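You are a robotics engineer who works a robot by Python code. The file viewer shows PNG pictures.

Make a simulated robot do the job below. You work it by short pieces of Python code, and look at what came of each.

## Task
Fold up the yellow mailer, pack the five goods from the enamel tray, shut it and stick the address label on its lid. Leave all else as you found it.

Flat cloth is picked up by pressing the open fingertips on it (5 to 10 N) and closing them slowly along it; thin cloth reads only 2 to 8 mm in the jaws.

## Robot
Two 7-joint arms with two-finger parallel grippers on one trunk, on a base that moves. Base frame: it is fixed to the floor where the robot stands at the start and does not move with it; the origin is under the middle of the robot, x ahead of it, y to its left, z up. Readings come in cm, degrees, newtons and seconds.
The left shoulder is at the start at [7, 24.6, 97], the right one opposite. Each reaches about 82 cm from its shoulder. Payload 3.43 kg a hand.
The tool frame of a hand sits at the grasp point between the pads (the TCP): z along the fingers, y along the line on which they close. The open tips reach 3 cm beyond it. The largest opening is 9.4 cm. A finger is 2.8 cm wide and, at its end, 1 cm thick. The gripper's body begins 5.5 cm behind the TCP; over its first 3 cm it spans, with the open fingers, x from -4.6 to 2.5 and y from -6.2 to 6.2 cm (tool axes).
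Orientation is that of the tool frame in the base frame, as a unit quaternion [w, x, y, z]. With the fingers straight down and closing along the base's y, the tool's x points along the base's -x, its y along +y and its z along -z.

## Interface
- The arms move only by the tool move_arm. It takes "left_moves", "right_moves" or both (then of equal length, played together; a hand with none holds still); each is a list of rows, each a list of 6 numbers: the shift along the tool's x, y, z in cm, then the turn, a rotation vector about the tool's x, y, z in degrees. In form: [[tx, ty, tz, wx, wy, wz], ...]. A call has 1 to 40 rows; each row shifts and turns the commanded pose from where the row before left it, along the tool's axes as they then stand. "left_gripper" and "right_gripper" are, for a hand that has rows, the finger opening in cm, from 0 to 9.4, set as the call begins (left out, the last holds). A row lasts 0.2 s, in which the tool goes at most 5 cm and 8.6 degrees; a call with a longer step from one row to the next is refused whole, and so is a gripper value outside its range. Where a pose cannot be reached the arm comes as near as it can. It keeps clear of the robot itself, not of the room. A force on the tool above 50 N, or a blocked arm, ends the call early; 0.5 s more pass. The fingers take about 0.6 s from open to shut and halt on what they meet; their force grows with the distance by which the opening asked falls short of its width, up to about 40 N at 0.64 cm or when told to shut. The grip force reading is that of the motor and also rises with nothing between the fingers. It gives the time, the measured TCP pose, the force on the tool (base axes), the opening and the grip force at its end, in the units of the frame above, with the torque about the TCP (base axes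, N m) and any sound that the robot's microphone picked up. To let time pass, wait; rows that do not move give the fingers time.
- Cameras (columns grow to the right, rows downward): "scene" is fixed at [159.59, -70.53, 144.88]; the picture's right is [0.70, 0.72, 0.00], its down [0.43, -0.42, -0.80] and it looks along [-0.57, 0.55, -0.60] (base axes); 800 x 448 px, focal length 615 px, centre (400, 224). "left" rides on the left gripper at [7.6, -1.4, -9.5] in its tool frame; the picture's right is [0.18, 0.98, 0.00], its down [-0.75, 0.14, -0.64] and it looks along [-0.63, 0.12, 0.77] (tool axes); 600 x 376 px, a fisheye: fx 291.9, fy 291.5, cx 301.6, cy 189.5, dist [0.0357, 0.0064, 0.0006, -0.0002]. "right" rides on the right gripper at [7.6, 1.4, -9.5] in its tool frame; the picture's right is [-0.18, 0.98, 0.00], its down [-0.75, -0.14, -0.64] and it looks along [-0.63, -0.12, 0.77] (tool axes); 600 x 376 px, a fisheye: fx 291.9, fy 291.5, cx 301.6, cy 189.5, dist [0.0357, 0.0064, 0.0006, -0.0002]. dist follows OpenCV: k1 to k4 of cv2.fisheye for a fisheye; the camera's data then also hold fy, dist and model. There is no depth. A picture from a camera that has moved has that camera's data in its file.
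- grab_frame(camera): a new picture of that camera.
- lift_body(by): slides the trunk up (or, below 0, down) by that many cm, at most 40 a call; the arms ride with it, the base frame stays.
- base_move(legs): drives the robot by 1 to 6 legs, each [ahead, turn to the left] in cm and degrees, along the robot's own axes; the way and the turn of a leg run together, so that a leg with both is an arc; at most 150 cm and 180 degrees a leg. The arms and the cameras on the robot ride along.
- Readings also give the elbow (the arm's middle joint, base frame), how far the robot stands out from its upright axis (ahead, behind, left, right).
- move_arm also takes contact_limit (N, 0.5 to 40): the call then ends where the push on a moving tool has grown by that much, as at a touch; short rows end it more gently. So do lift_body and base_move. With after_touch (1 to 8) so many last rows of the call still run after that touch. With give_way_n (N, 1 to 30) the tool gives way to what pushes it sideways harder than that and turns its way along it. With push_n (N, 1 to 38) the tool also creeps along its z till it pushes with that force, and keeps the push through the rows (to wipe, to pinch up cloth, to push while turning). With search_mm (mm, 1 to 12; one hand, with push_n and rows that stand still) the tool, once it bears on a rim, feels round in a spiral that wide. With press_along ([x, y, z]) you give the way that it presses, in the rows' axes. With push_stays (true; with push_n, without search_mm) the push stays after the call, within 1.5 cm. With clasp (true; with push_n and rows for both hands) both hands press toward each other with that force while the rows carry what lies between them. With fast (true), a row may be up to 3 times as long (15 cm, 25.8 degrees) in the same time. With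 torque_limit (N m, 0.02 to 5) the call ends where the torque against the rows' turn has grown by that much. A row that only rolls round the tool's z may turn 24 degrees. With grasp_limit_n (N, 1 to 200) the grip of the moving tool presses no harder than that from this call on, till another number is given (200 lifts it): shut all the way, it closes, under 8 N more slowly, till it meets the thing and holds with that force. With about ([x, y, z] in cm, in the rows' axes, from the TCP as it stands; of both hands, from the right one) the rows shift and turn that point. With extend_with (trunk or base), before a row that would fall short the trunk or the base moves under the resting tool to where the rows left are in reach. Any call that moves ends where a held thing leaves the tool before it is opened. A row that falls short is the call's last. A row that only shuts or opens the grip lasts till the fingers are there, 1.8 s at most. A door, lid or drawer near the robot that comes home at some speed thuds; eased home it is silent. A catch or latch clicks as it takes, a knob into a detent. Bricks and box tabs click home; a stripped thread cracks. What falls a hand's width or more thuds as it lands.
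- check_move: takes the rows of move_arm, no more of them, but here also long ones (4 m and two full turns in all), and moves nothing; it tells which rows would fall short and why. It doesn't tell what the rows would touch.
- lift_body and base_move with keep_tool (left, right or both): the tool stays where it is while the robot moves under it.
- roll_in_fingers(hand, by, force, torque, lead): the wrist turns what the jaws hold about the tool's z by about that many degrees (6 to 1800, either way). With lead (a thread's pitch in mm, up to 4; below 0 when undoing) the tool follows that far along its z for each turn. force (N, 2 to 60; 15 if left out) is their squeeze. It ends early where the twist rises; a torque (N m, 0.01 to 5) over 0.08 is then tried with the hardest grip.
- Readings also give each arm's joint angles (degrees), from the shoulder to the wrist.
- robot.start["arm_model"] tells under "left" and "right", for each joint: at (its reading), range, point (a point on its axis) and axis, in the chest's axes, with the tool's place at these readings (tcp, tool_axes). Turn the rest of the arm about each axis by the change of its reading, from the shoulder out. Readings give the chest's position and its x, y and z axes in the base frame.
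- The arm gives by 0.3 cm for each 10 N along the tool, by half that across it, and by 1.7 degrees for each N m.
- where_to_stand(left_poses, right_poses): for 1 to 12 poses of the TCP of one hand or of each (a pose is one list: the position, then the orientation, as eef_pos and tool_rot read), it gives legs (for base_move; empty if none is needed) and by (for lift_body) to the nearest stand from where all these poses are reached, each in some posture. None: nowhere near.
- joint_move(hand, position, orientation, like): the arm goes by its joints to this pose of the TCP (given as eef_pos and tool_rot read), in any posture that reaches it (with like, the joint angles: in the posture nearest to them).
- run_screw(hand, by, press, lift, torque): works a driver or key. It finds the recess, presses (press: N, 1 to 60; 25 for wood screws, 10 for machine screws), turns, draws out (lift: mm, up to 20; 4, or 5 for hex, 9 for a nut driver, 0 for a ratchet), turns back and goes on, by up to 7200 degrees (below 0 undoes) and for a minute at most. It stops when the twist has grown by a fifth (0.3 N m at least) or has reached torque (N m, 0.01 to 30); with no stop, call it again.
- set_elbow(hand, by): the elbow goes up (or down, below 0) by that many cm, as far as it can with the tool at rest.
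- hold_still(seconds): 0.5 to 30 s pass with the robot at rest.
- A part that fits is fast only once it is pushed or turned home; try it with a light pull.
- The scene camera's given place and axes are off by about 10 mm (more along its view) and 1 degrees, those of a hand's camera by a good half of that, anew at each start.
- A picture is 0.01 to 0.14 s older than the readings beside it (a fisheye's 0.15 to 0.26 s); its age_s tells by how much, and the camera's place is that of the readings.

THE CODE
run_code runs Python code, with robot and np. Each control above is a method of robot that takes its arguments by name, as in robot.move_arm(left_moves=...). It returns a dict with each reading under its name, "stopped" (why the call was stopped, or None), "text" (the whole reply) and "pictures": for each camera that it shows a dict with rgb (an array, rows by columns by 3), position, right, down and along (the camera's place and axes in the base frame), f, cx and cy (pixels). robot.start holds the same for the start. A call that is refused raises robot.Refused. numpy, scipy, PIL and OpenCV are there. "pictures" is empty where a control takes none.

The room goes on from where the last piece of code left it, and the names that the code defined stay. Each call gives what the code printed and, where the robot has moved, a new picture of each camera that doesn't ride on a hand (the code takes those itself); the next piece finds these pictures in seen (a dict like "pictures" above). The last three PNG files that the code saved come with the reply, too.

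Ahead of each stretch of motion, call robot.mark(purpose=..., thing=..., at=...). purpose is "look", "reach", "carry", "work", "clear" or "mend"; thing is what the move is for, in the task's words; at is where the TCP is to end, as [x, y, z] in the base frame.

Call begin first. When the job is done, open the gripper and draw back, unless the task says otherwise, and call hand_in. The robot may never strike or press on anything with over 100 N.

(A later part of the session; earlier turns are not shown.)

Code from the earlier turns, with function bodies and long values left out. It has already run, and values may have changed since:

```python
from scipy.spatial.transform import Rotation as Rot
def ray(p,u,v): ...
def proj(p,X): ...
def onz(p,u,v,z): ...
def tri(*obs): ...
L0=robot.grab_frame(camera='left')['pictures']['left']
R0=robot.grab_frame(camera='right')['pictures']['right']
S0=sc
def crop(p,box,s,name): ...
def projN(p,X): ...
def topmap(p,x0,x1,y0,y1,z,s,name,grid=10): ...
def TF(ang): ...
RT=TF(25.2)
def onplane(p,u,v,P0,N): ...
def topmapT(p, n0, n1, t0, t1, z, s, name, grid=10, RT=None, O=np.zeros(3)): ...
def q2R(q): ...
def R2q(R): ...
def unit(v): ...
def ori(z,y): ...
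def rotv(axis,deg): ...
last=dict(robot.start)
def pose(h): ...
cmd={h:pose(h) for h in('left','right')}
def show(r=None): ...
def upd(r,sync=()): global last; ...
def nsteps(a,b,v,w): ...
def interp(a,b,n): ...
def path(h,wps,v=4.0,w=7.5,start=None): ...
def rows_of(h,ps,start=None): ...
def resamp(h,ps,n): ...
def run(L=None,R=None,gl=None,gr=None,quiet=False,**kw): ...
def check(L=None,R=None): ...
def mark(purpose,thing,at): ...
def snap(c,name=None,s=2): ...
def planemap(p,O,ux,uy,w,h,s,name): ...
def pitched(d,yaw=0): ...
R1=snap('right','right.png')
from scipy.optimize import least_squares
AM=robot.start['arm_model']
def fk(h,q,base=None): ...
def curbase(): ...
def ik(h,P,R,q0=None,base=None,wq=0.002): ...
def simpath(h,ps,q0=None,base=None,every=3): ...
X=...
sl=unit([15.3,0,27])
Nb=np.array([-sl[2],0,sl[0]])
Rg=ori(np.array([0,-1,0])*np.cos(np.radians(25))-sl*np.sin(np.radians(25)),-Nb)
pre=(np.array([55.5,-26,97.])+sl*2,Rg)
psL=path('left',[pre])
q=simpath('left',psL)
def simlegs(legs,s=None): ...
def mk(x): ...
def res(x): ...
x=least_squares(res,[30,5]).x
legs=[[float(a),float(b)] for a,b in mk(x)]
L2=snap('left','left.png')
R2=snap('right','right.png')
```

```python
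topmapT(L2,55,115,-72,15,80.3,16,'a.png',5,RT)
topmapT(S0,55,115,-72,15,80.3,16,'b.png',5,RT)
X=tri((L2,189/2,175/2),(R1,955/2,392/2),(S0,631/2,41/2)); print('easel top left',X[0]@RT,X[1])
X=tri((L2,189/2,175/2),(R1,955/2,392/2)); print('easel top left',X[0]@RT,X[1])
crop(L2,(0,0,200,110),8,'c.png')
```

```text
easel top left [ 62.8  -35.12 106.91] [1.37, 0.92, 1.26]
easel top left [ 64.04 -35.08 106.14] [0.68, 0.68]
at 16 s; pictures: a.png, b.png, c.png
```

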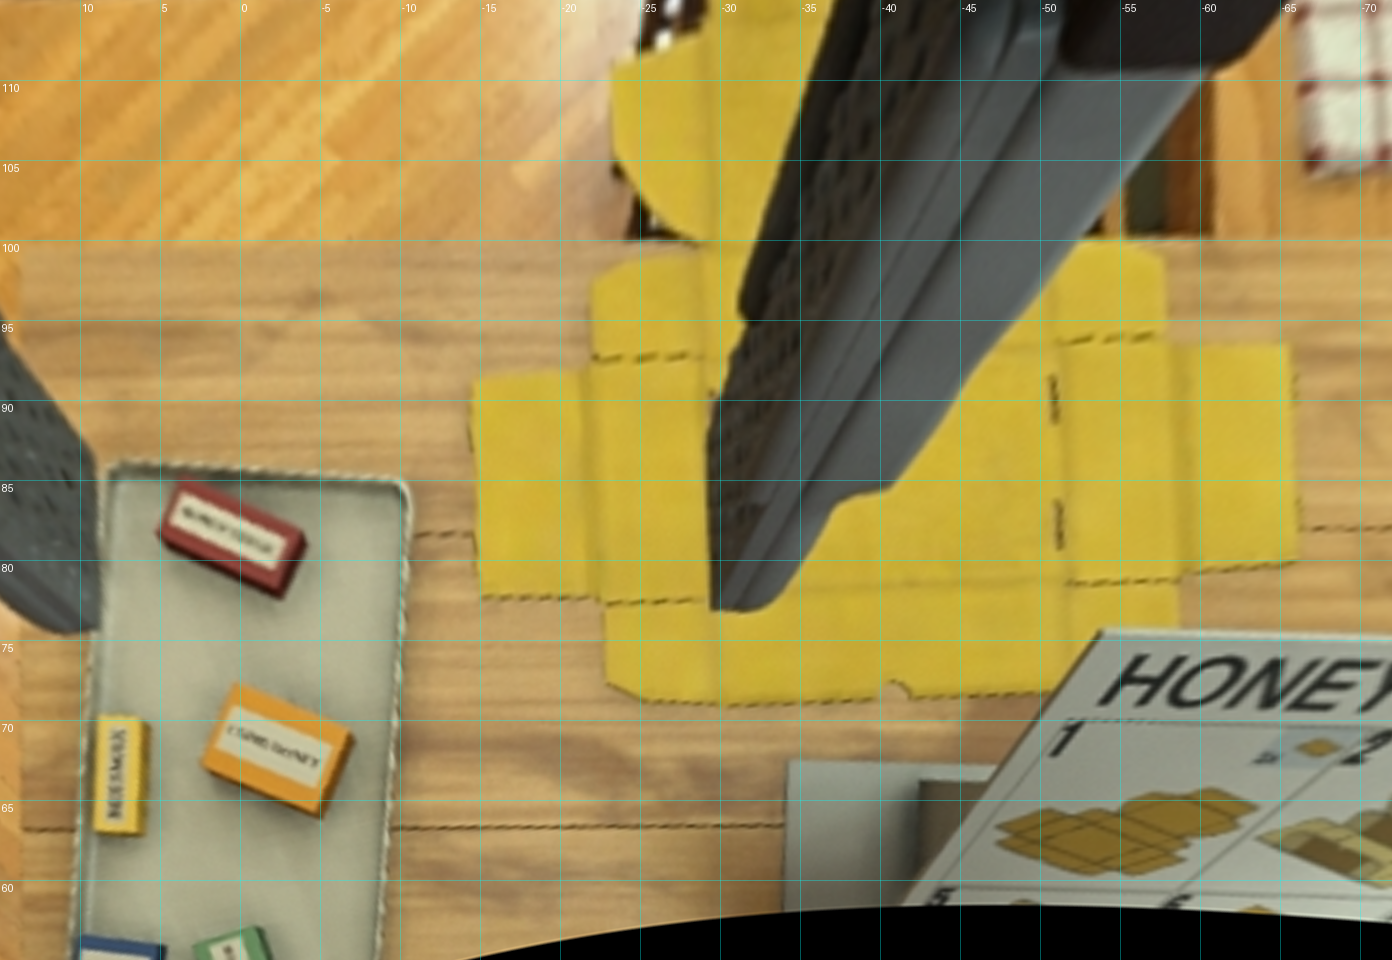

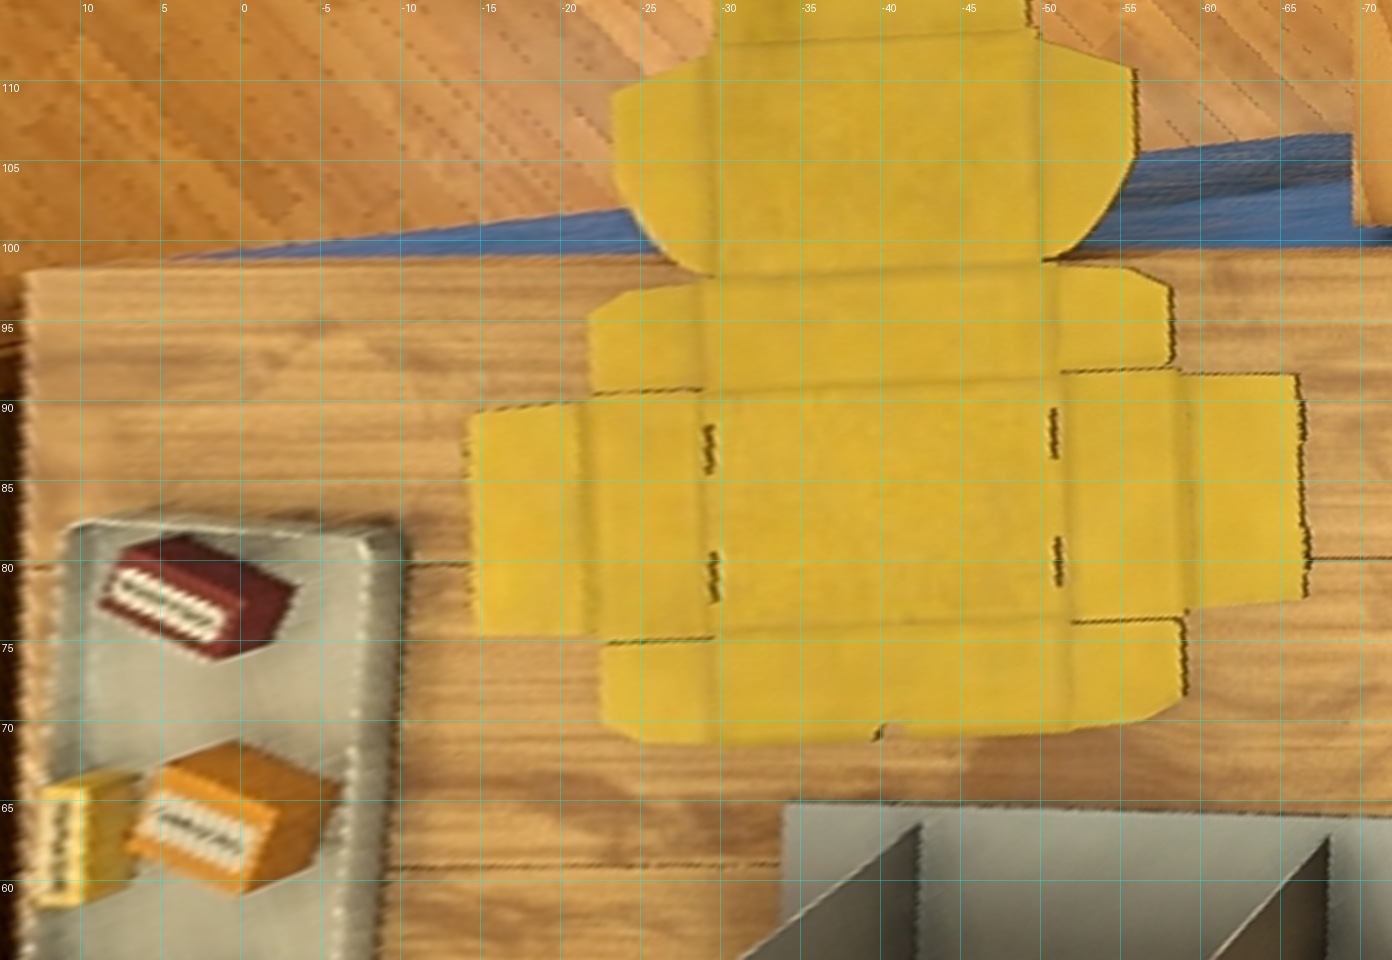

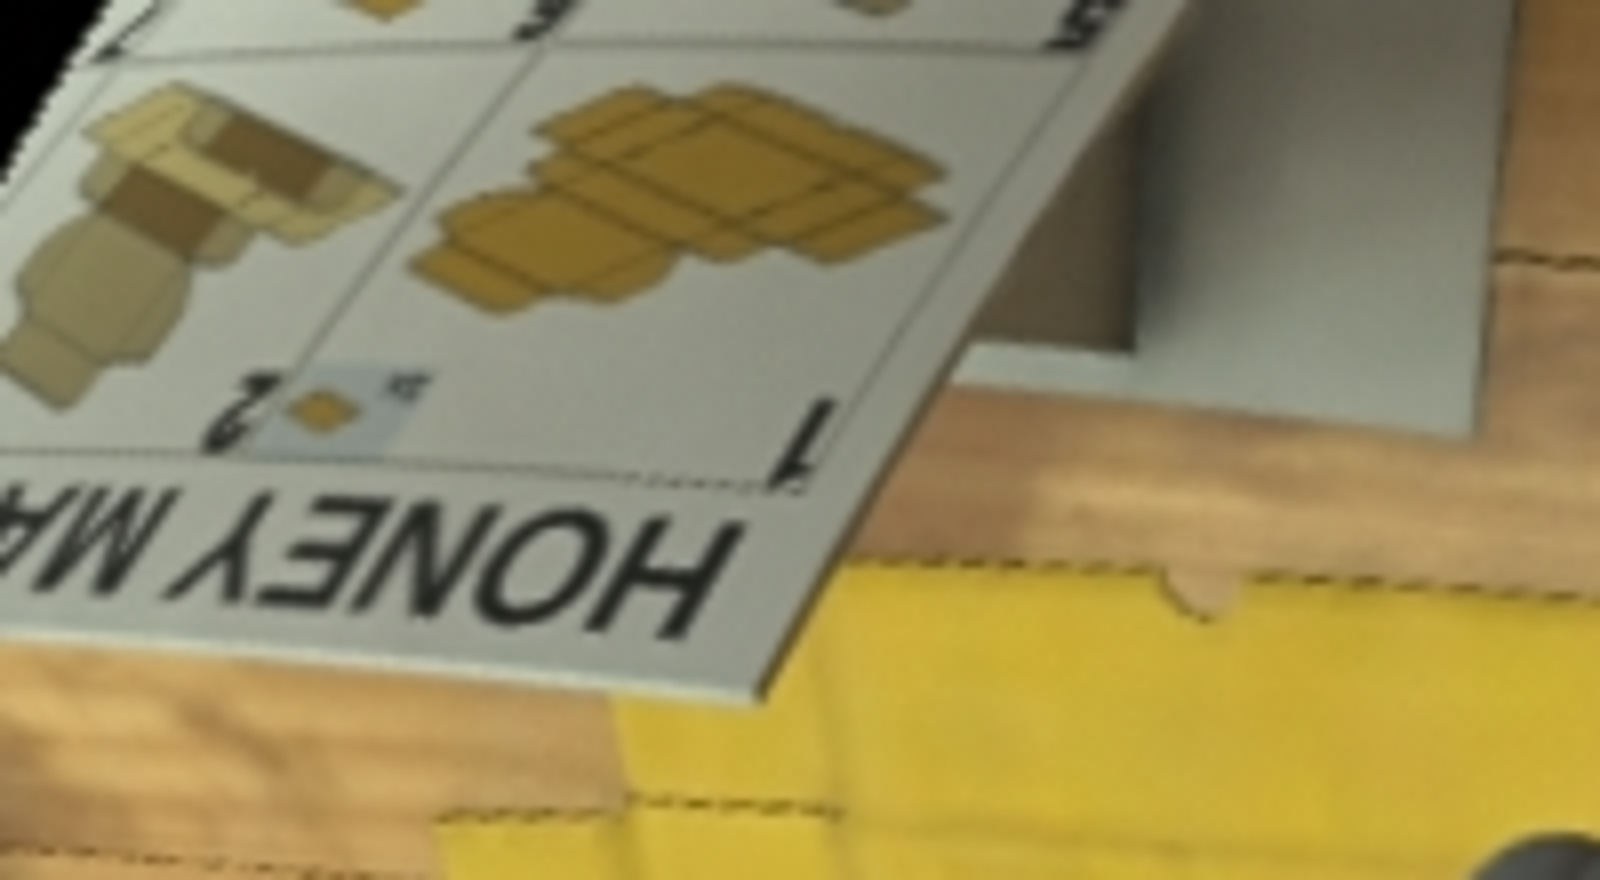

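```python
sl=unit([15.3,0,26.5]); Nb=np.array([-sl[2],0,sl[0]])
top=np.array([63.5,-50,106.7])
zg=-sl*np.cos(np.radians(12))+np.array([0,-1,0])*np.sin(np.radians(12))
for sg in (1,-1):
    Rg=ori(zg,sg*Nb)
    ps=path('right',[(top-zg*6,Rg),(top+zg*0.8,Rg),(top+zg*0.8+[0,-42,0],Rg)])
    print(sg,len(ps)); simpath('right',ps,every=4); check(R=ps)
```

```text
1 27
right 0 [ 65.02 -70.71 127.01] e0.00 [142.  67.  67. 101. -48. -89.  37.] elb [ 28. -91. 129.]
right 4 [ 65.46 -63.95 122.32] e0.00 [ 133.   51.   67.   89.  -28. -101.   22.] elb [ 34. -86. 132.]
right 8 [ 65.89 -57.2  117.64] e0.00 [ 123.   30.   67.   71.   -9. -121.   13.] elb [ 41. -78. 132.]
right 12 [ 66.33 -50.44 112.95] e0.00 [ 113.    3.   58.   41.   22. -155.   12.] elb [ 45. -64. 129.]
right 16 [ 63.11 -53.98 106.02] e0.00 [ 127.  -11.   11.   61.   35. -120.  -34.] elb [ 42. -59. 133.]
right 20 [ 63.11 -69.26 106.02] e0.00 [ 131.    3.    2.   70.   22. -112.  -51.] elb [ 42. -67. 136.]
right 24 [ 63.11 -84.53 106.02] e0.00 [ 128.   16.   -5.   62.   12. -112.  -65.] elb [ 42. -74. 134.]
right 26 [ 63.11 -92.17 106.02] e0.00 [ 123.   23.   -7.   51.   11. -116.  -71.] elb [ 42. -77. 131.]
right hand would fall short: row 14 (row 14: joint 6 at its end (1 is at the shoulder); short by 0.5 cm and 2.0 degrees; another posture of the arm reaches the last pose; with extend_with the robot looks for a place from which the rows are in reach)
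-1 30
right 0 [ 65.   -71.01 127.22] e0.00 [145.  67.  65. 105. -55. -89.  53.] elb [ 28. -91. 129.]
right 4 [ 65.36 -65.44 123.36] e0.00 [146.  46.  55. 101. -48. -98.  90.] elb [ 32. -85. 136.]
right 8 [ 65.72 -59.88 119.5 ] e0.00 [ 142.   23.   47.   86.  -27. -107.  116.] elb [ 37. -75. 139.]
right 12 [ 66.08 -54.32 115.64] e0.00 [ 132.    4.   39.   62.    2. -124.  139.] elb [ 41. -65. 137.]
right 16 [ 66.43 -48.75 111.78] e0.24 [ 115.  -22.  -12.   29.   86. -160.  172.] elb [ 43. -55. 128.]
right 20 [ 63.11 -57.8  106.02] e0.00 [ 129.  -19.   -8.   65.   48. -117.  131.] elb [ 41. -56. 134.]
right 24 [ 63.11 -73.08 106.02] e0.00 [ 129.   -7.  -18.   70.   37. -109.  112.] elb [ 42. -63. 135.]
right 28 [ 63.11 -88.35 106.02] e0.00 [ 123.    8.  -26.   57.   30. -109.  100.] elb [ 43. -71. 132.]
right 29 [ 63.11 -92.17 106.02] e0.00 [ 120.   13.  -27.   51.   29. -112.   98.] elb [ 44. -73. 131.]
right hand would fall short: row 17 (row 17: joint 7 at its end (1 is at the shoulder); short by 0.7 cm and 3.0 degrees; another posture of the arm reaches the last pose; with extend_with the robot looks for a place from which the rows are in reach)
at 16 s; pictures: scene
```

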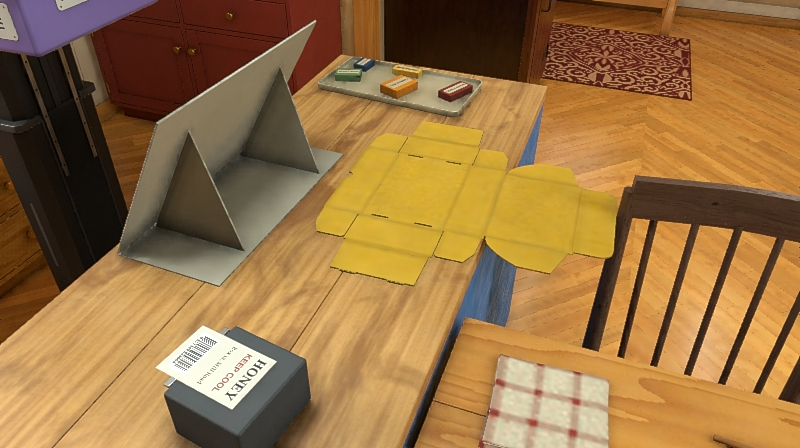

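```python
top=np.array([63.5,-53,106.7])
zg=-sl*np.cos(np.radians(8))+np.array([0,-1,0])*np.sin(np.radians(8))
Rg=ori(zg,Nb)
pre=(top+[1.0,0.5,4.5],Rg)
ps=path('right',[pre,(top+zg*0.8,Rg),(top+zg*0.8+[0,-42,0],Rg)])
r=check(R=ps)
if 'every row' in r['text']:
    mark('reach','easel in front of the mailer',top)
    run(R=path('right',[pre]),gr=8.0)
    R3=snap('right','right.png')
```

```text
every row is in reach
t=19.1 stopped: None
  left p [ 60.47 -15.02 119.9 ] z [ 0.  0. -1.] y [-0.03  1.    0.  ] F [-0.98 -0.2  -0.7 ] w 9.4 g 0.1 err [-0.03  0.16 -0.11]
     q [163.6, 2.8, 1.7, 90.5, 22.0, -87.0, 27.2] elbow [ 27.74 -15.23 146.07]
  right p [ 64.69 -52.3  111.26] z [-0.49 -0.14 -0.86] y [-0.87 -0.    0.5 ] F [-0.12  1.16  0.3 ] w 8.02 g 0.1 err [0.19 0.2  0.06]
     q [113.8, 7.7, 56.1, 50.0, 19.6, -149.9, 5.8] elbow [ 45.31 -66.72 129.01]
  base [ 10.24 -41.63] 1.6 chest z 118.78 out [68.9, 27.2, 31.3, 34.1]
  >> right joints allow a turn about the tool's z of: [200.0, -190.0]
at 19 s; pictures: scene, right.png
```

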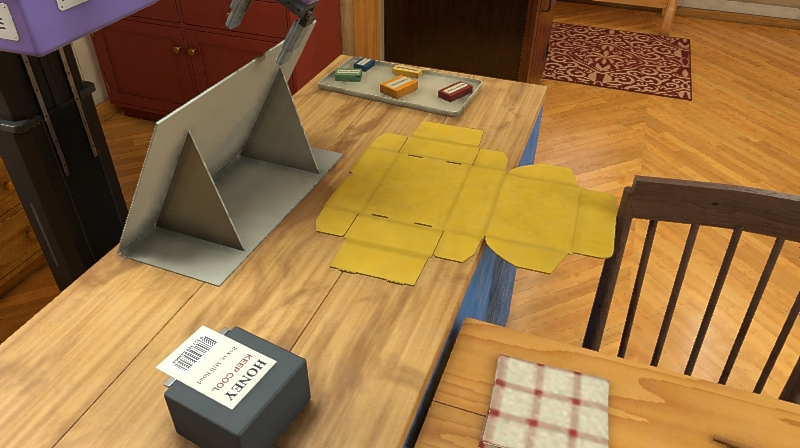

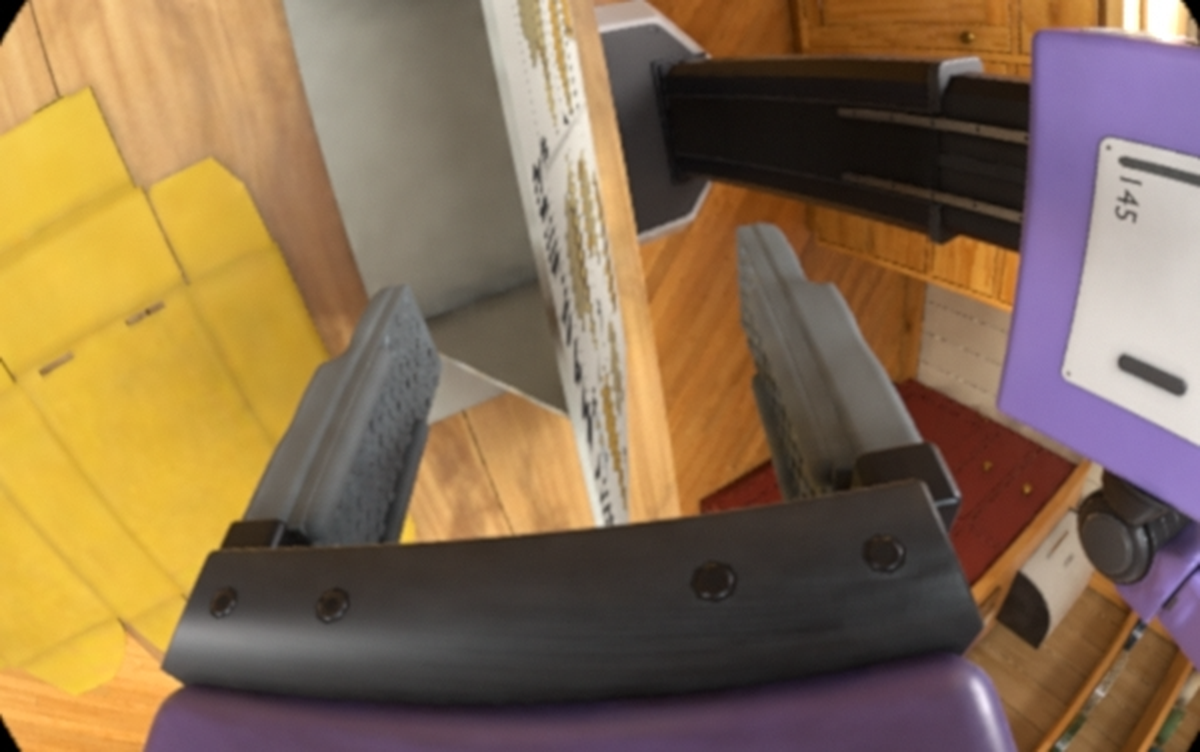

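```python
for u,v in ((484,2),(533,262),(596,525)): print([onz(R3,u/2,v/2,z)@RT for z in (106.2,107.2)])
for u,v in ((594,2),(638,240),(679,515)): print('table edge',onz(R3,u/2,v/2,80.3)@RT)
for z in (20,30): print('base',[ (onz(R3,u/2,v/2,z)@RT) for u,v in ((598,10),(640,0),(708,55),(712,185),(692,222),(641,240))])
topmapT(R3,55,115,-72,15,80.3,16,'a.png',5,RT)
topmapT(L0,55,115,-72,15,80.3,16,'b.png',5,RT)
topmapT(R2,85,145,-92,-5,80.3,16,'c.png',5,RT)
```

```text
[array([ 63.58, -60.54, 106.2 ]), array([ 63.92, -60.41, 107.2 ])]
[array([ 63.93, -53.39, 106.2 ]), array([ 64.24, -53.74, 107.2 ])]
[array([ 64.13, -43.03, 106.2 ]), array([ 64.44, -44.07, 107.2 ])]
table edge [ 46.51 -62.52  80.3 ]
table edge [ 46.46 -43.14  80.3 ]
table edge [ 46.68 -11.17  80.3 ]
base [array([ 13.37, -66.66,  20.  ]), array([  4.03, -67.54,  20.  ]), array([-10.08, -54.71,  20.  ]), array([ -6.61, -26.96,  20.  ]), array([ -0.11, -20.22,  20.  ]), array([ 13.04, -20.06,  20.  ])]
base [array([ 18.83, -65.86,  30.  ]), array([ 10.42, -66.66,  30.  ]), array([ -2.3 , -55.09,  30.  ]), array([  0.83, -30.09,  30.  ]), array([  6.69, -24.01,  30.  ]), array([ 18.53, -23.87,  30.  ])]
at 19 s; pictures: a.png, b.png, c.png
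```

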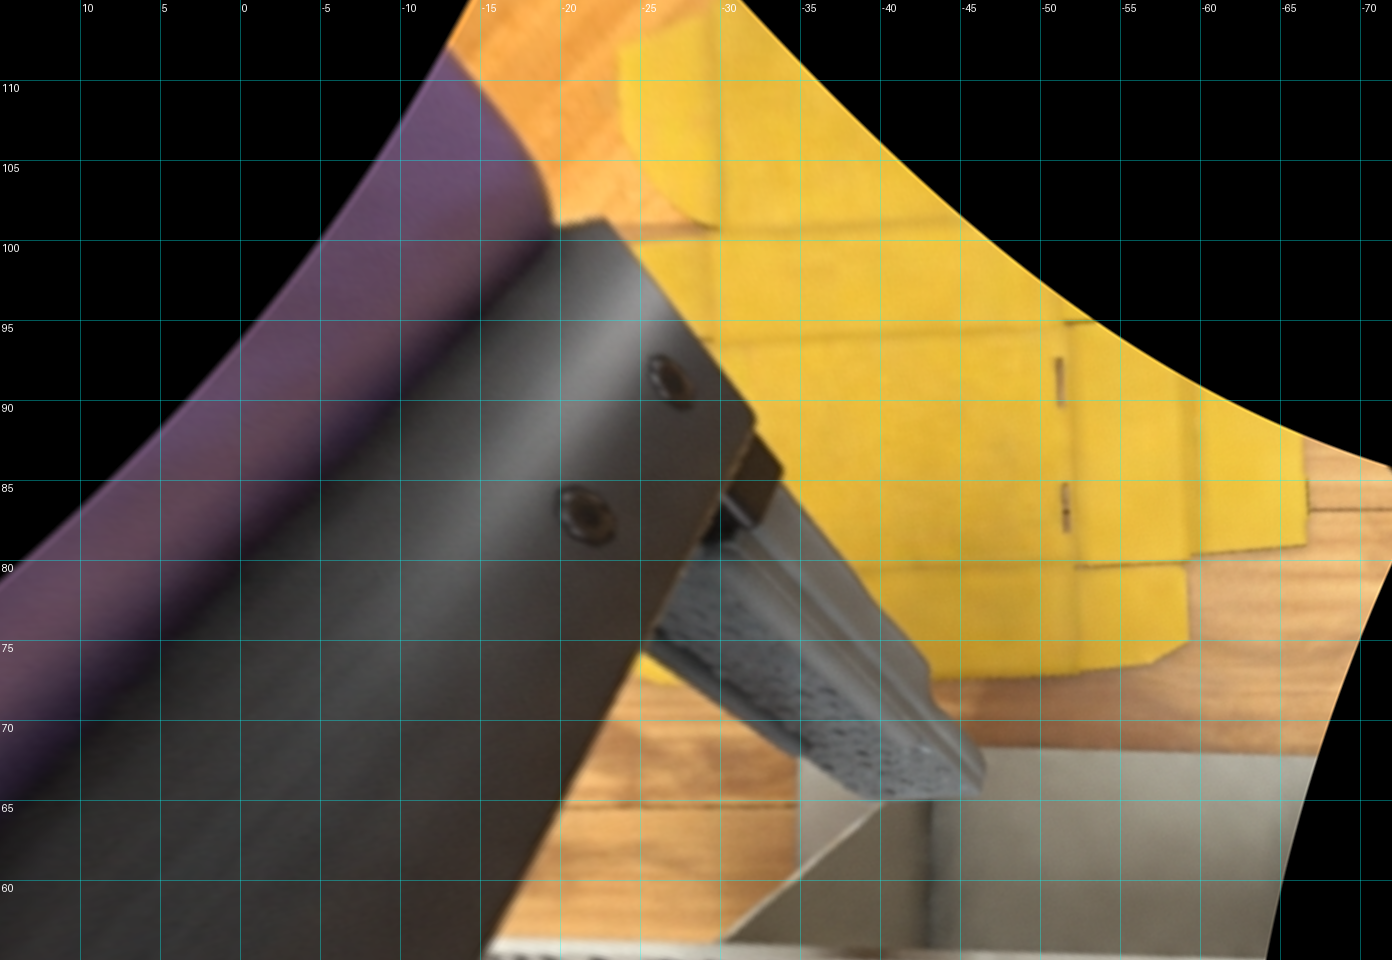

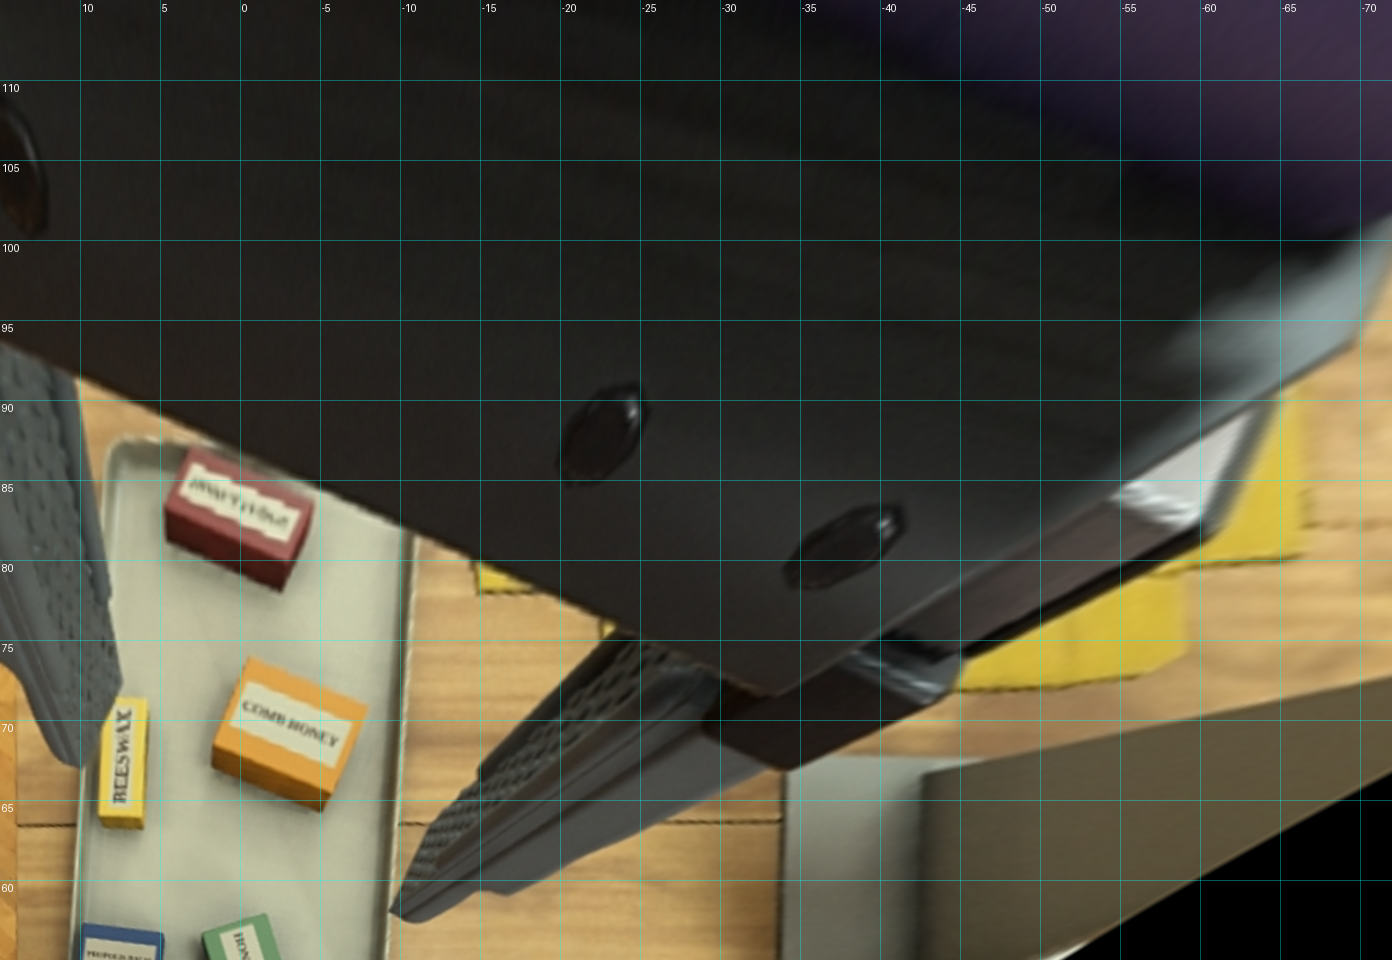

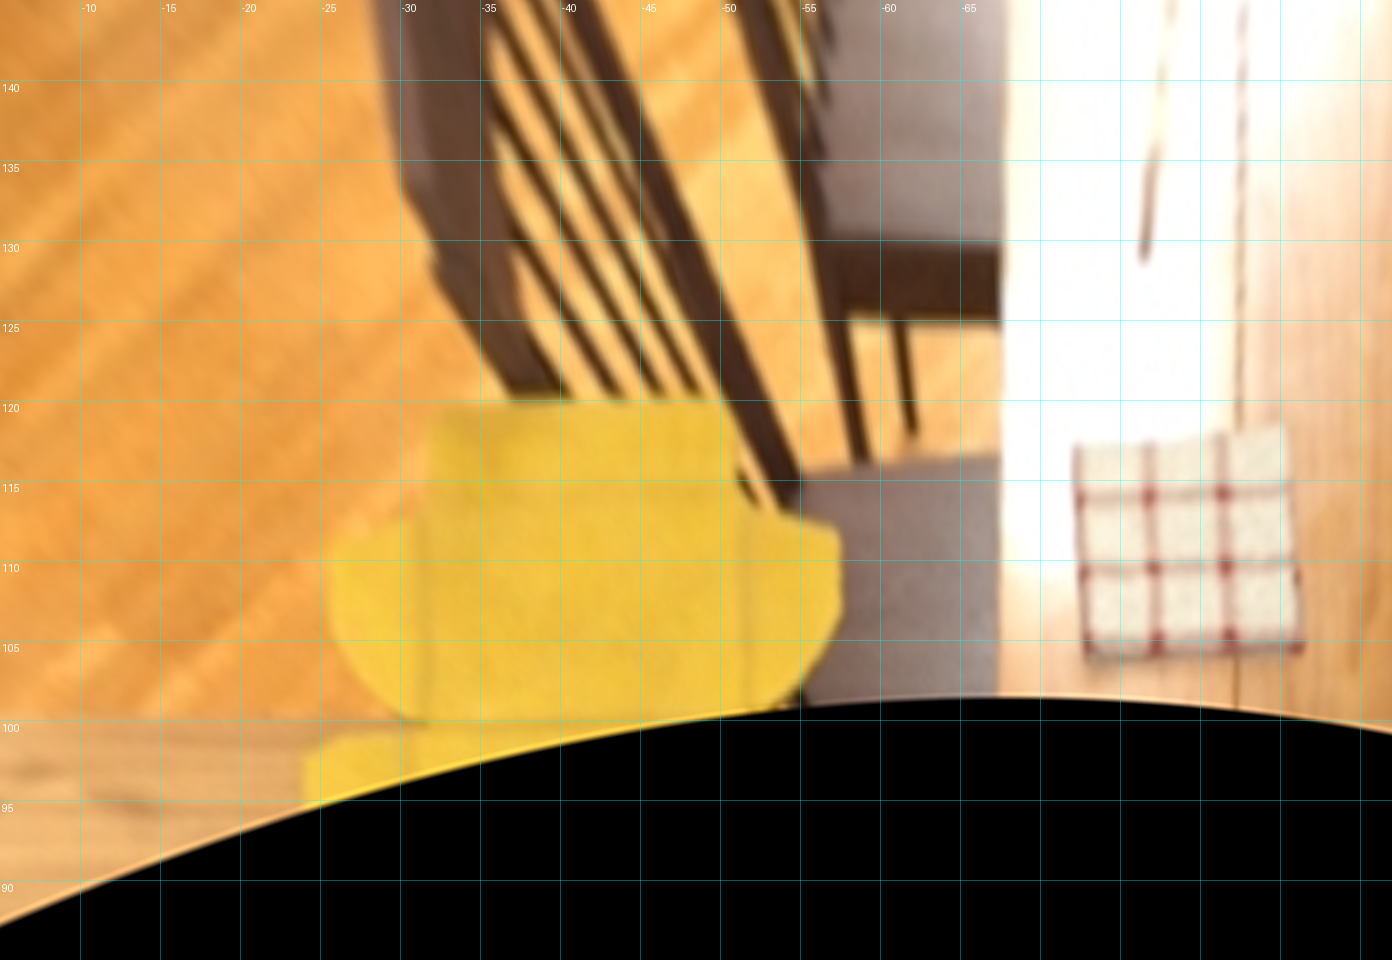

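```python
crop(R3,(170,125,240,200),12,'a.png'); crop(R3,(350,95,430,170),12,'b.png')
crop(L2,(150,90,230,170),12,'c.png')
def m2p(p,x,y,n1=115,t1=15,s=16,z=80.3): return proj(p,RT@np.array([n1-y/s,t1-x/s,z]))
def raw(u,v,s=2): return np.array([(u+.5)/s-.5,(v+.5)/s-.5])
CAM={'S0':(S0,0),'L0':(L0,1),'L2':(L2,1),'R0':(R0,2),'R1':(R1,2),'R2':(R2,2),'R3':(R3,2)}
OBS=[]  # (point, cam, uv, sigma)
def addm(pt,**k):
    for c,xy in k.items(): OBS.append((pt,c,m2p(CAM[c][0],*xy,**(dict(n1=145,t1=-5) if c=='R2' else {})),0.7))
def addr(pt,sig=1.0,**k):
    for c,xy in k.items(): OBS.append((pt,c,raw(*xy),sig))
addm('m1',S0=(472,635),L2=(482,597),L0=(479,592)); addr('m1',R0=(1032,478),R1=(1015,125))
addm('m2',S0=(468,413),L2=(474,379))
addm('m3',S0=(1306,597),L2=(1297,562),R3=(1307,545),L0=(1302,557))
addm('m4',S0=(1300,374),L2=(1287,344))
addm('m5',S0=(1058,561),L2=(1059,525),R3=(1066,507))
addm('m6',S0=(1054,433),L2=(1053,399),R3=(1060,382))
addm('m7',S0=(1072,622),L2=(1066,583),R3=(1075,567))
addm('m8',S0=(1060,372),L2=(1060,341),R3=(1064,323))
addm('m9',S0=(783,802),L2=(789,760),L0=(783,755))
addm('f10',S0=(613,93),L2=(614,66),R3=(620,45),R2=(329,548))
addm('m11',S0=(715,276),L2=(706,243),R3=(718,228),R2=(428,724))
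addm('f12',S0=(1135,68),R2=(840,534))
addm('m13',S0=(1186,695),R3=(1188,640),L0=(1186,655))
addr('f14',S0=(631,41),L2=(189,175)); addr('f14',3,R1=(955,392))
addr('f15',1.5,S0=(236,511),R1=(275,92))
addr('f16',1.5,S0=(1092,173),L2=(767,443),R2=(1035,70),R1=(1127,185))
addr('f17',1,R0=(762,381),L0=(51,213))
addr('f18',1,S0=(798,165),L0=(592,362),R0=(1147,379),L2=(726,180),R1=(1166,78))
addr('f19',1,S0=(697,143),L0=(553,93),R0=(1172,237))
addr('f20',1,S0=(910,178),L0=(683,494),R0=(1160,440),L2=(710,307),R1=(1118,139))
addr('f21',1,S0=(815,135),L0=(762,295),L2=(831,192))
addr('f22',1,S0=(728,121),L0=(733,72),L2=(882,70))
def corr(p,e):
    A=np.stack([p['right'],p['down'],p['along']],1); A2=A@Rot.from_rotvec(np.radians(e[3:])).as_matrix()
    q=dict(p); q['position']=np.array(p['position'])+A@e[:3]; q['right'],q['down'],q['along']=A2.T; return q
def toolcam(h,sgn):
    return dict(position=np.array([7.6,1.4*sgn,-9.5]),**{k:v for k,v in h.items() if k in('f','fy','cx','cy','dist','model')})
def tcam(p,P,R):
    q=dict(p); q['position']=R.T@(p['position']-P)
    for k in('right','down','along'): q[k]=R.T@p[k]
    return q
st=robot.start
TC={1:tcam(L0,np.array(st['left_eef_pos']),q2R(st['left_tool_rot'])),2:tcam(R0,np.array(st['right_eef_pos']),q2R(st['right_tool_rot']))}
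print(TC[1]['position'],TC[2]['position'])
TIPS=[(2,-4.71,raw(384,291)),(2,4.71,raw(767,225)),(2,-4.01,raw(404,286)),(2,4.01,raw(738,230)),(1,-4.7,raw(413,212)),(1,4.7,raw(806,277))]
def BA(ztab=None):
    names=sorted({o[0] for o in OBS}); X0=[]
    for nme in names: X0.append(tri(*[(CAM[c][0],*uv) for pt,c,uv,s in OBS if pt==nme])[0])
    def f(x):
        E=x[:18].reshape(3,6); X=x[21:].reshape(-1,3); r=[]
        cs={c:corr(p,E[k]) for c,(p,k) in CAM.items()}
        for pt,c,uv,s in OBS: r+=list((proj(cs[c],X[names.index(pt)])-uv)/s)
        for k,y,uv in TIPS: r+=list((proj(corr(TC[k],E[k]),[x[19],y,x[20]])-uv)/1.5)
        r+=[(x[20]-3)/0.15,(x[19]-0.8)/0.5]
        for i,nme in enumerate(names):
            if nme[0]=='m': r.append((X[i,2]-x[18])/0.05)
        if ztab: r.append((x[18]-ztab)/0.05)
        r+=list(E[0]/[.8,.8,1.5,.8,.8,.8])+list(E[1]/[.45,.45,.6,.45,.45,.45])+list(E[2]/[.45,.45,.6,.45,.45,.45])
        return np.array(r)
    s=least_squares(f,np.r_[np.zeros(18),80.3,.8,3,np.ravel(X0)],loss='soft_l1')
    print('rms',np.sqrt(np.mean(s.fun**2)),'z',s.x[18:21]); print(s.x[:18].reshape(3,6))
    print('worst',[(OBS[i//2][:2],round(s.fun[i],1)) for i in np.argsort(-abs(s.fun[:2*len(OBS)]))[:6]], s.fun[2*len(OBS):2*len(OBS)+2*len(TIPS)])
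    return s.x[:18].reshape(3,6),{nme:s.x[21+3*i:24+3*i]@RT for i,nme in enumerate(names)}
E,PT=BA()
for k,v in PT.items(): print(k,v)
c3=corr(R3,E[2])
for u,v in ((484,2),(533,262),(596,525)): print(onz(c3,*raw(u,v),PT['f14'][2])@RT)
for u,v in ((594,2),(638,240),(679,515)): print('table edge',onz(c3,*raw(u,v),80.)@RT)
```

```text
[ 7.54 -1.34 -9.4 ] [ 7.47  1.24 -9.61]
rms 0.6679381728825496 z [80.29  1.29  2.75]
[[-0.1   0.45  1.5  -0.06  1.15 -0.02]
 [-0.05  0.22  0.36 -0.11 -0.46  0.43]
 [ 0.7  -0.31  0.1  -0.36  0.39  0.32]]
worst [(('f18', 'R1'), np.float64(2.7)), (('f16', 'R1'), np.float64(-2.3)), (('m13', 'L0'), np.float64(2.2)), (('f18', 'R1'), np.float64(-1.6)), (('f20', 'L2'), np.float64(1.6)), (('f14', 'R1'), np.float64(1.5))] [-0.01  0.19 -0.29 -0.17  1.55  0.07 -0.44 -0.51  0.4   0.67  0.32 -0.25]
f10 [111.24 -23.86  80.36]
f12 [112.31 -55.88  80.1 ]
f14 [ 63.72 -34.17 106.38]
f15 [ 47.67 -75.82  80.38]
f16 [100.55  13.92  79.72]
f17 [ 48.75 -33.88  80.2 ]
f18 [68.34 -2.98 82.39]
f19 [54.32 -0.62 81.89]
f20 [81.43 -0.27 81.94]
f21 [66.87  6.69 81.98]
f22 [55.26  6.97 82.06]
m1 [ 78.21 -15.41  80.29]
m11 [ 99.98 -29.82  80.27]
m13 [ 73.94 -59.12  80.29]
m2 [ 91.81 -15.03  80.29]
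m3 [ 79.84 -66.55  80.29]
m4 [ 93.45 -66.11  80.28]
m5 [ 82.31 -51.48  80.3 ]
m6 [ 90.1  -51.17  80.3 ]
m7 [ 78.57 -52.04  80.28]
m8 [ 93.77 -51.48  80.3 ]
m9 [ 67.82 -34.4   80.28]
[ 62.72 -60.52 106.38]
[ 63.09 -53.37 106.38]
[ 63.33 -42.95 106.38]
table edge [ 45.16 -62.34  80.  ]
table edge [ 45.13 -42.65  80.  ]
table edge [45.41 -9.97 80.  ]
at 19 s; pictures: a.png, b.png, c.png
```

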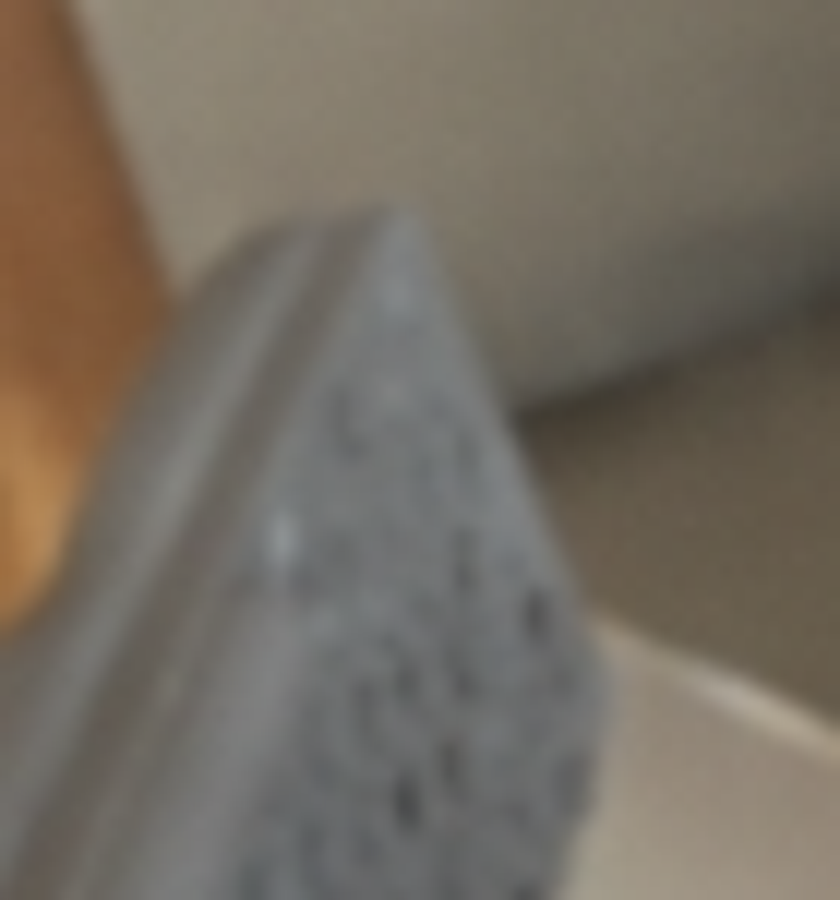

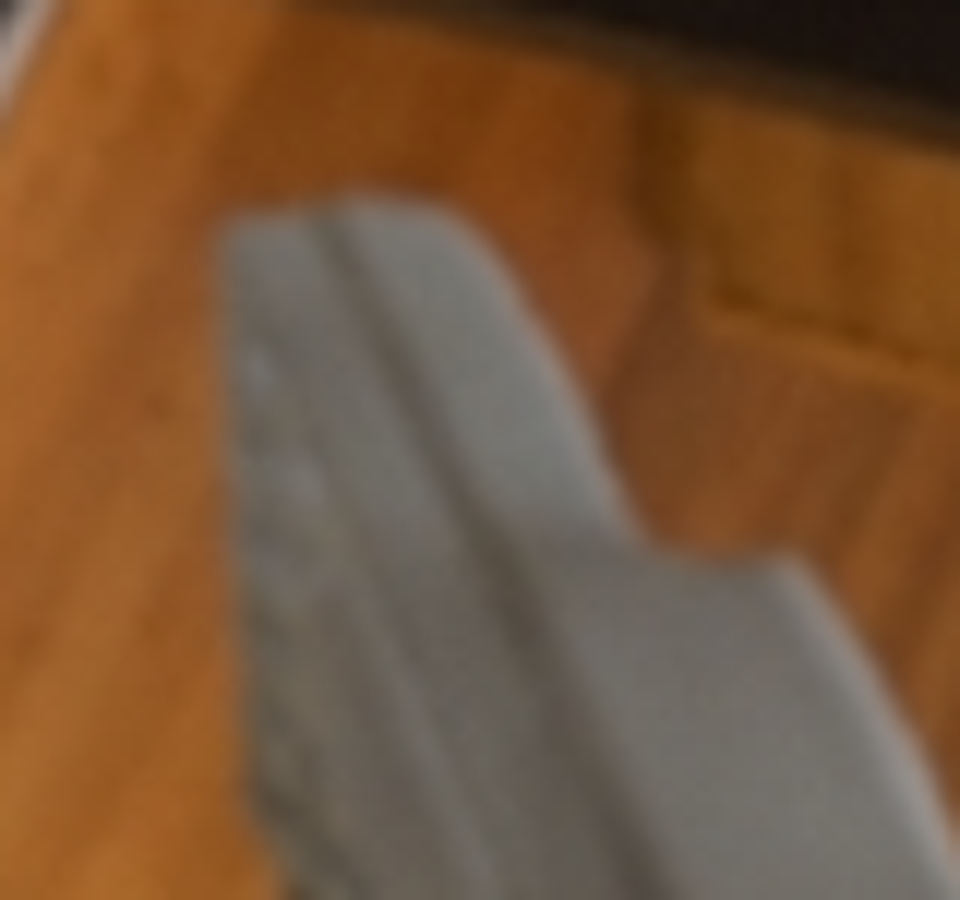

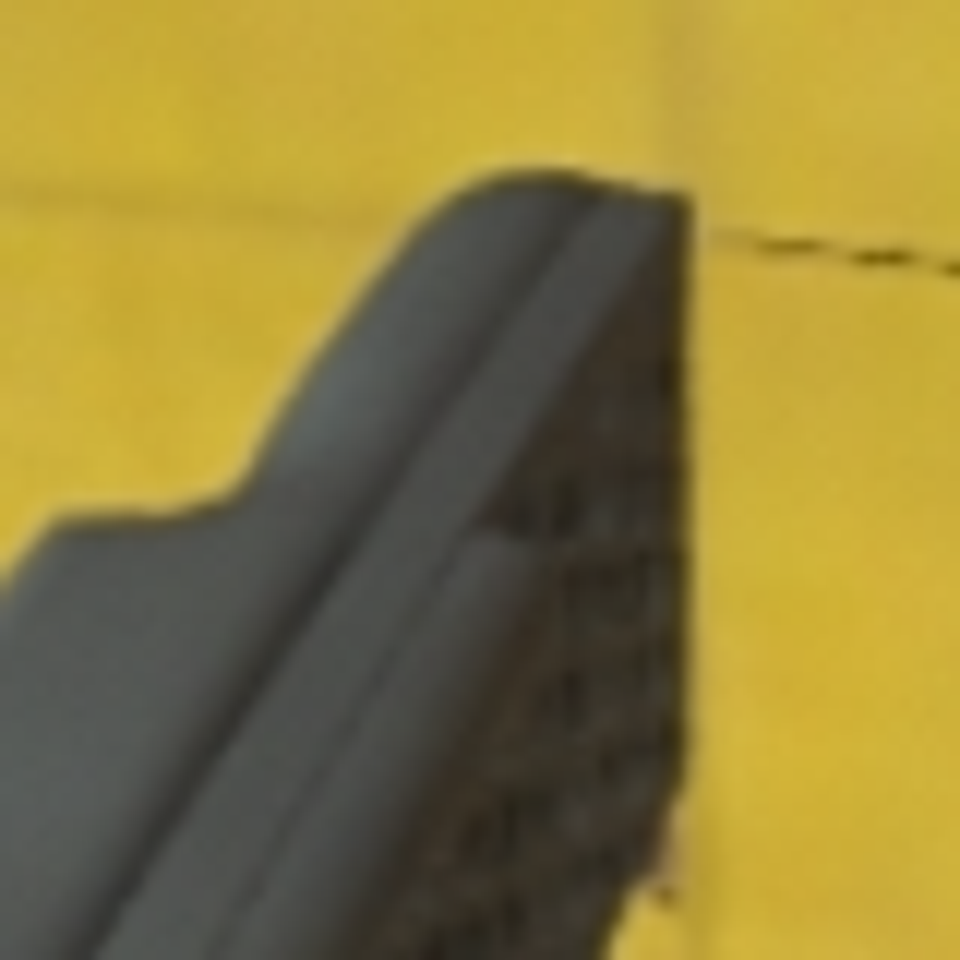

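```python
KC={'scene':0,'left':1,'right':2}
def cam(c,name=None,s=2): return corr(snap(c,name,s),E[KC[c]])
Rz=rotv([0,0,1],-1.6)
sl=Rz@np.array([0.5,0,0.866]); Nb=Rz@np.array([-0.866,0,0.5]); et=Rz@np.array([0,1.,0])
zg=-sl*np.cos(np.radians(8))-et*np.sin(np.radians(8))
RgE=ori(zg,Nb); gE=np.array([62.95,-53,106.4])-sl*1.0
run(R=path('right',[(gE,RgE)],v=2.5),contact_limit=8)
run(R=[cmd['right']]*2,gr=0,grasp_limit_n=40)
mark('carry','easel, slid aside for the time of the work',gE+[0,-42,0])
run(R=path('right',[(gE+[0,-2,0.15],RgE)],v=0.5)+[(gE+[0,-2,0.15],RgE)]*2,contact_limit=18)
print(last['right_wrist_torque'])
R4=cam('right','right.png')
```

```text
t=22.0 stopped: None
  left p [ 60.48 -15.03 119.9 ] z [ 0.  0. -1.] y [-0.03  1.    0.  ] F [ 1.12 -0.2   0.  ] w 9.4 g 0.0 err [-0.02  0.14 -0.11]
     q [163.6, 2.8, 1.7, 90.5, 22.1, -87.0, 27.2] elbow [ 27.74 -15.23 146.07]
  right p [ 62.58 -52.95 105.68] z [-0.5  -0.13 -0.86] y [-0.87  0.02  0.5 ] F [ 0.49  0.1  -0.8 ] w 8.02 g 0.0 err [0.13 0.03 0.15]
     q [110.5, 15.2, 59.3, 63.4, 2.9, -133.8, 0.4] elbow [ 45.2  -70.63 127.53]
  base [ 10.24 -41.63] 1.6 chest z 118.78 out [66.4, 27.2, 31.3, 37.8]
  >> right joints allow a turn about the tool's z of: [210.0, -200.0]
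t=23.0 stopped: None
  left p [ 60.48 -15.02 119.89] z [ 0.  0. -1.] y [-0.03  1.    0.  ] F [ 0.77 -0.25  0.2 ] w 9.4 g 0.1 err [-0.02  0.15 -0.12]
     q [163.6, 2.8, 1.7, 90.5, 22.1, -87.0, 27.2] elbow [ 27.74 -15.23 146.07]
  right p [ 62.61 -52.96 105.63] z [-0.5  -0.13 -0.86] y [-0.87  0.03  0.5 ] F [-0.41  0.3  -1.5 ] w 0.74 g 40.1 err [0.16 0.03 0.1 ]
     q [110.4, 15.0, 59.2, 63.2, 3.0, -133.9, 0.5] elbow [ 45.1  -70.46 127.64]
  base [ 10.24 -41.63] 1.6 chest z 118.78 out [66.5, 27.2, 31.3, 37.7]
  >> right joints allow a turn about the tool's z of: [210.0, -200.0]
t=25.2 stopped: None
  left p [ 60.51 -15.02 119.89] z [ 0.  0. -1.] y [-0.03  1.    0.  ] F [-0.1   0.27 -0.3 ] w 9.4 g 0.2 err [ 0.01  0.15 -0.12]
     q [163.6, 2.8, 1.7, 90.6, 22.0, -86.9, 27.2] elbow [ 27.79 -15.08 145.62]
  right p [ 62.64 -55.01 105.71] z [-0.5  -0.13 -0.86] y [-0.87  0.03  0.5 ] F [-0.02  0.67 -0.6 ] w 0.74 g 40.2 err [ 0.19 -0.02  0.03]
     q [110.3, 18.5, 60.3, 65.4, 1.4, -135.0, 0.9] elbow [ 45.17 -72.15 127.67]
  base [ 10.24 -41.63] 1.6 chest z 118.83 out [66.4, 27.2, 31.3, 39.4]
  >> right joints allow a turn about the tool's z of: [210.0, -200.0]
[0.02, -0.1, 0.0]
at 25 s; pictures: scene, right.png
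```

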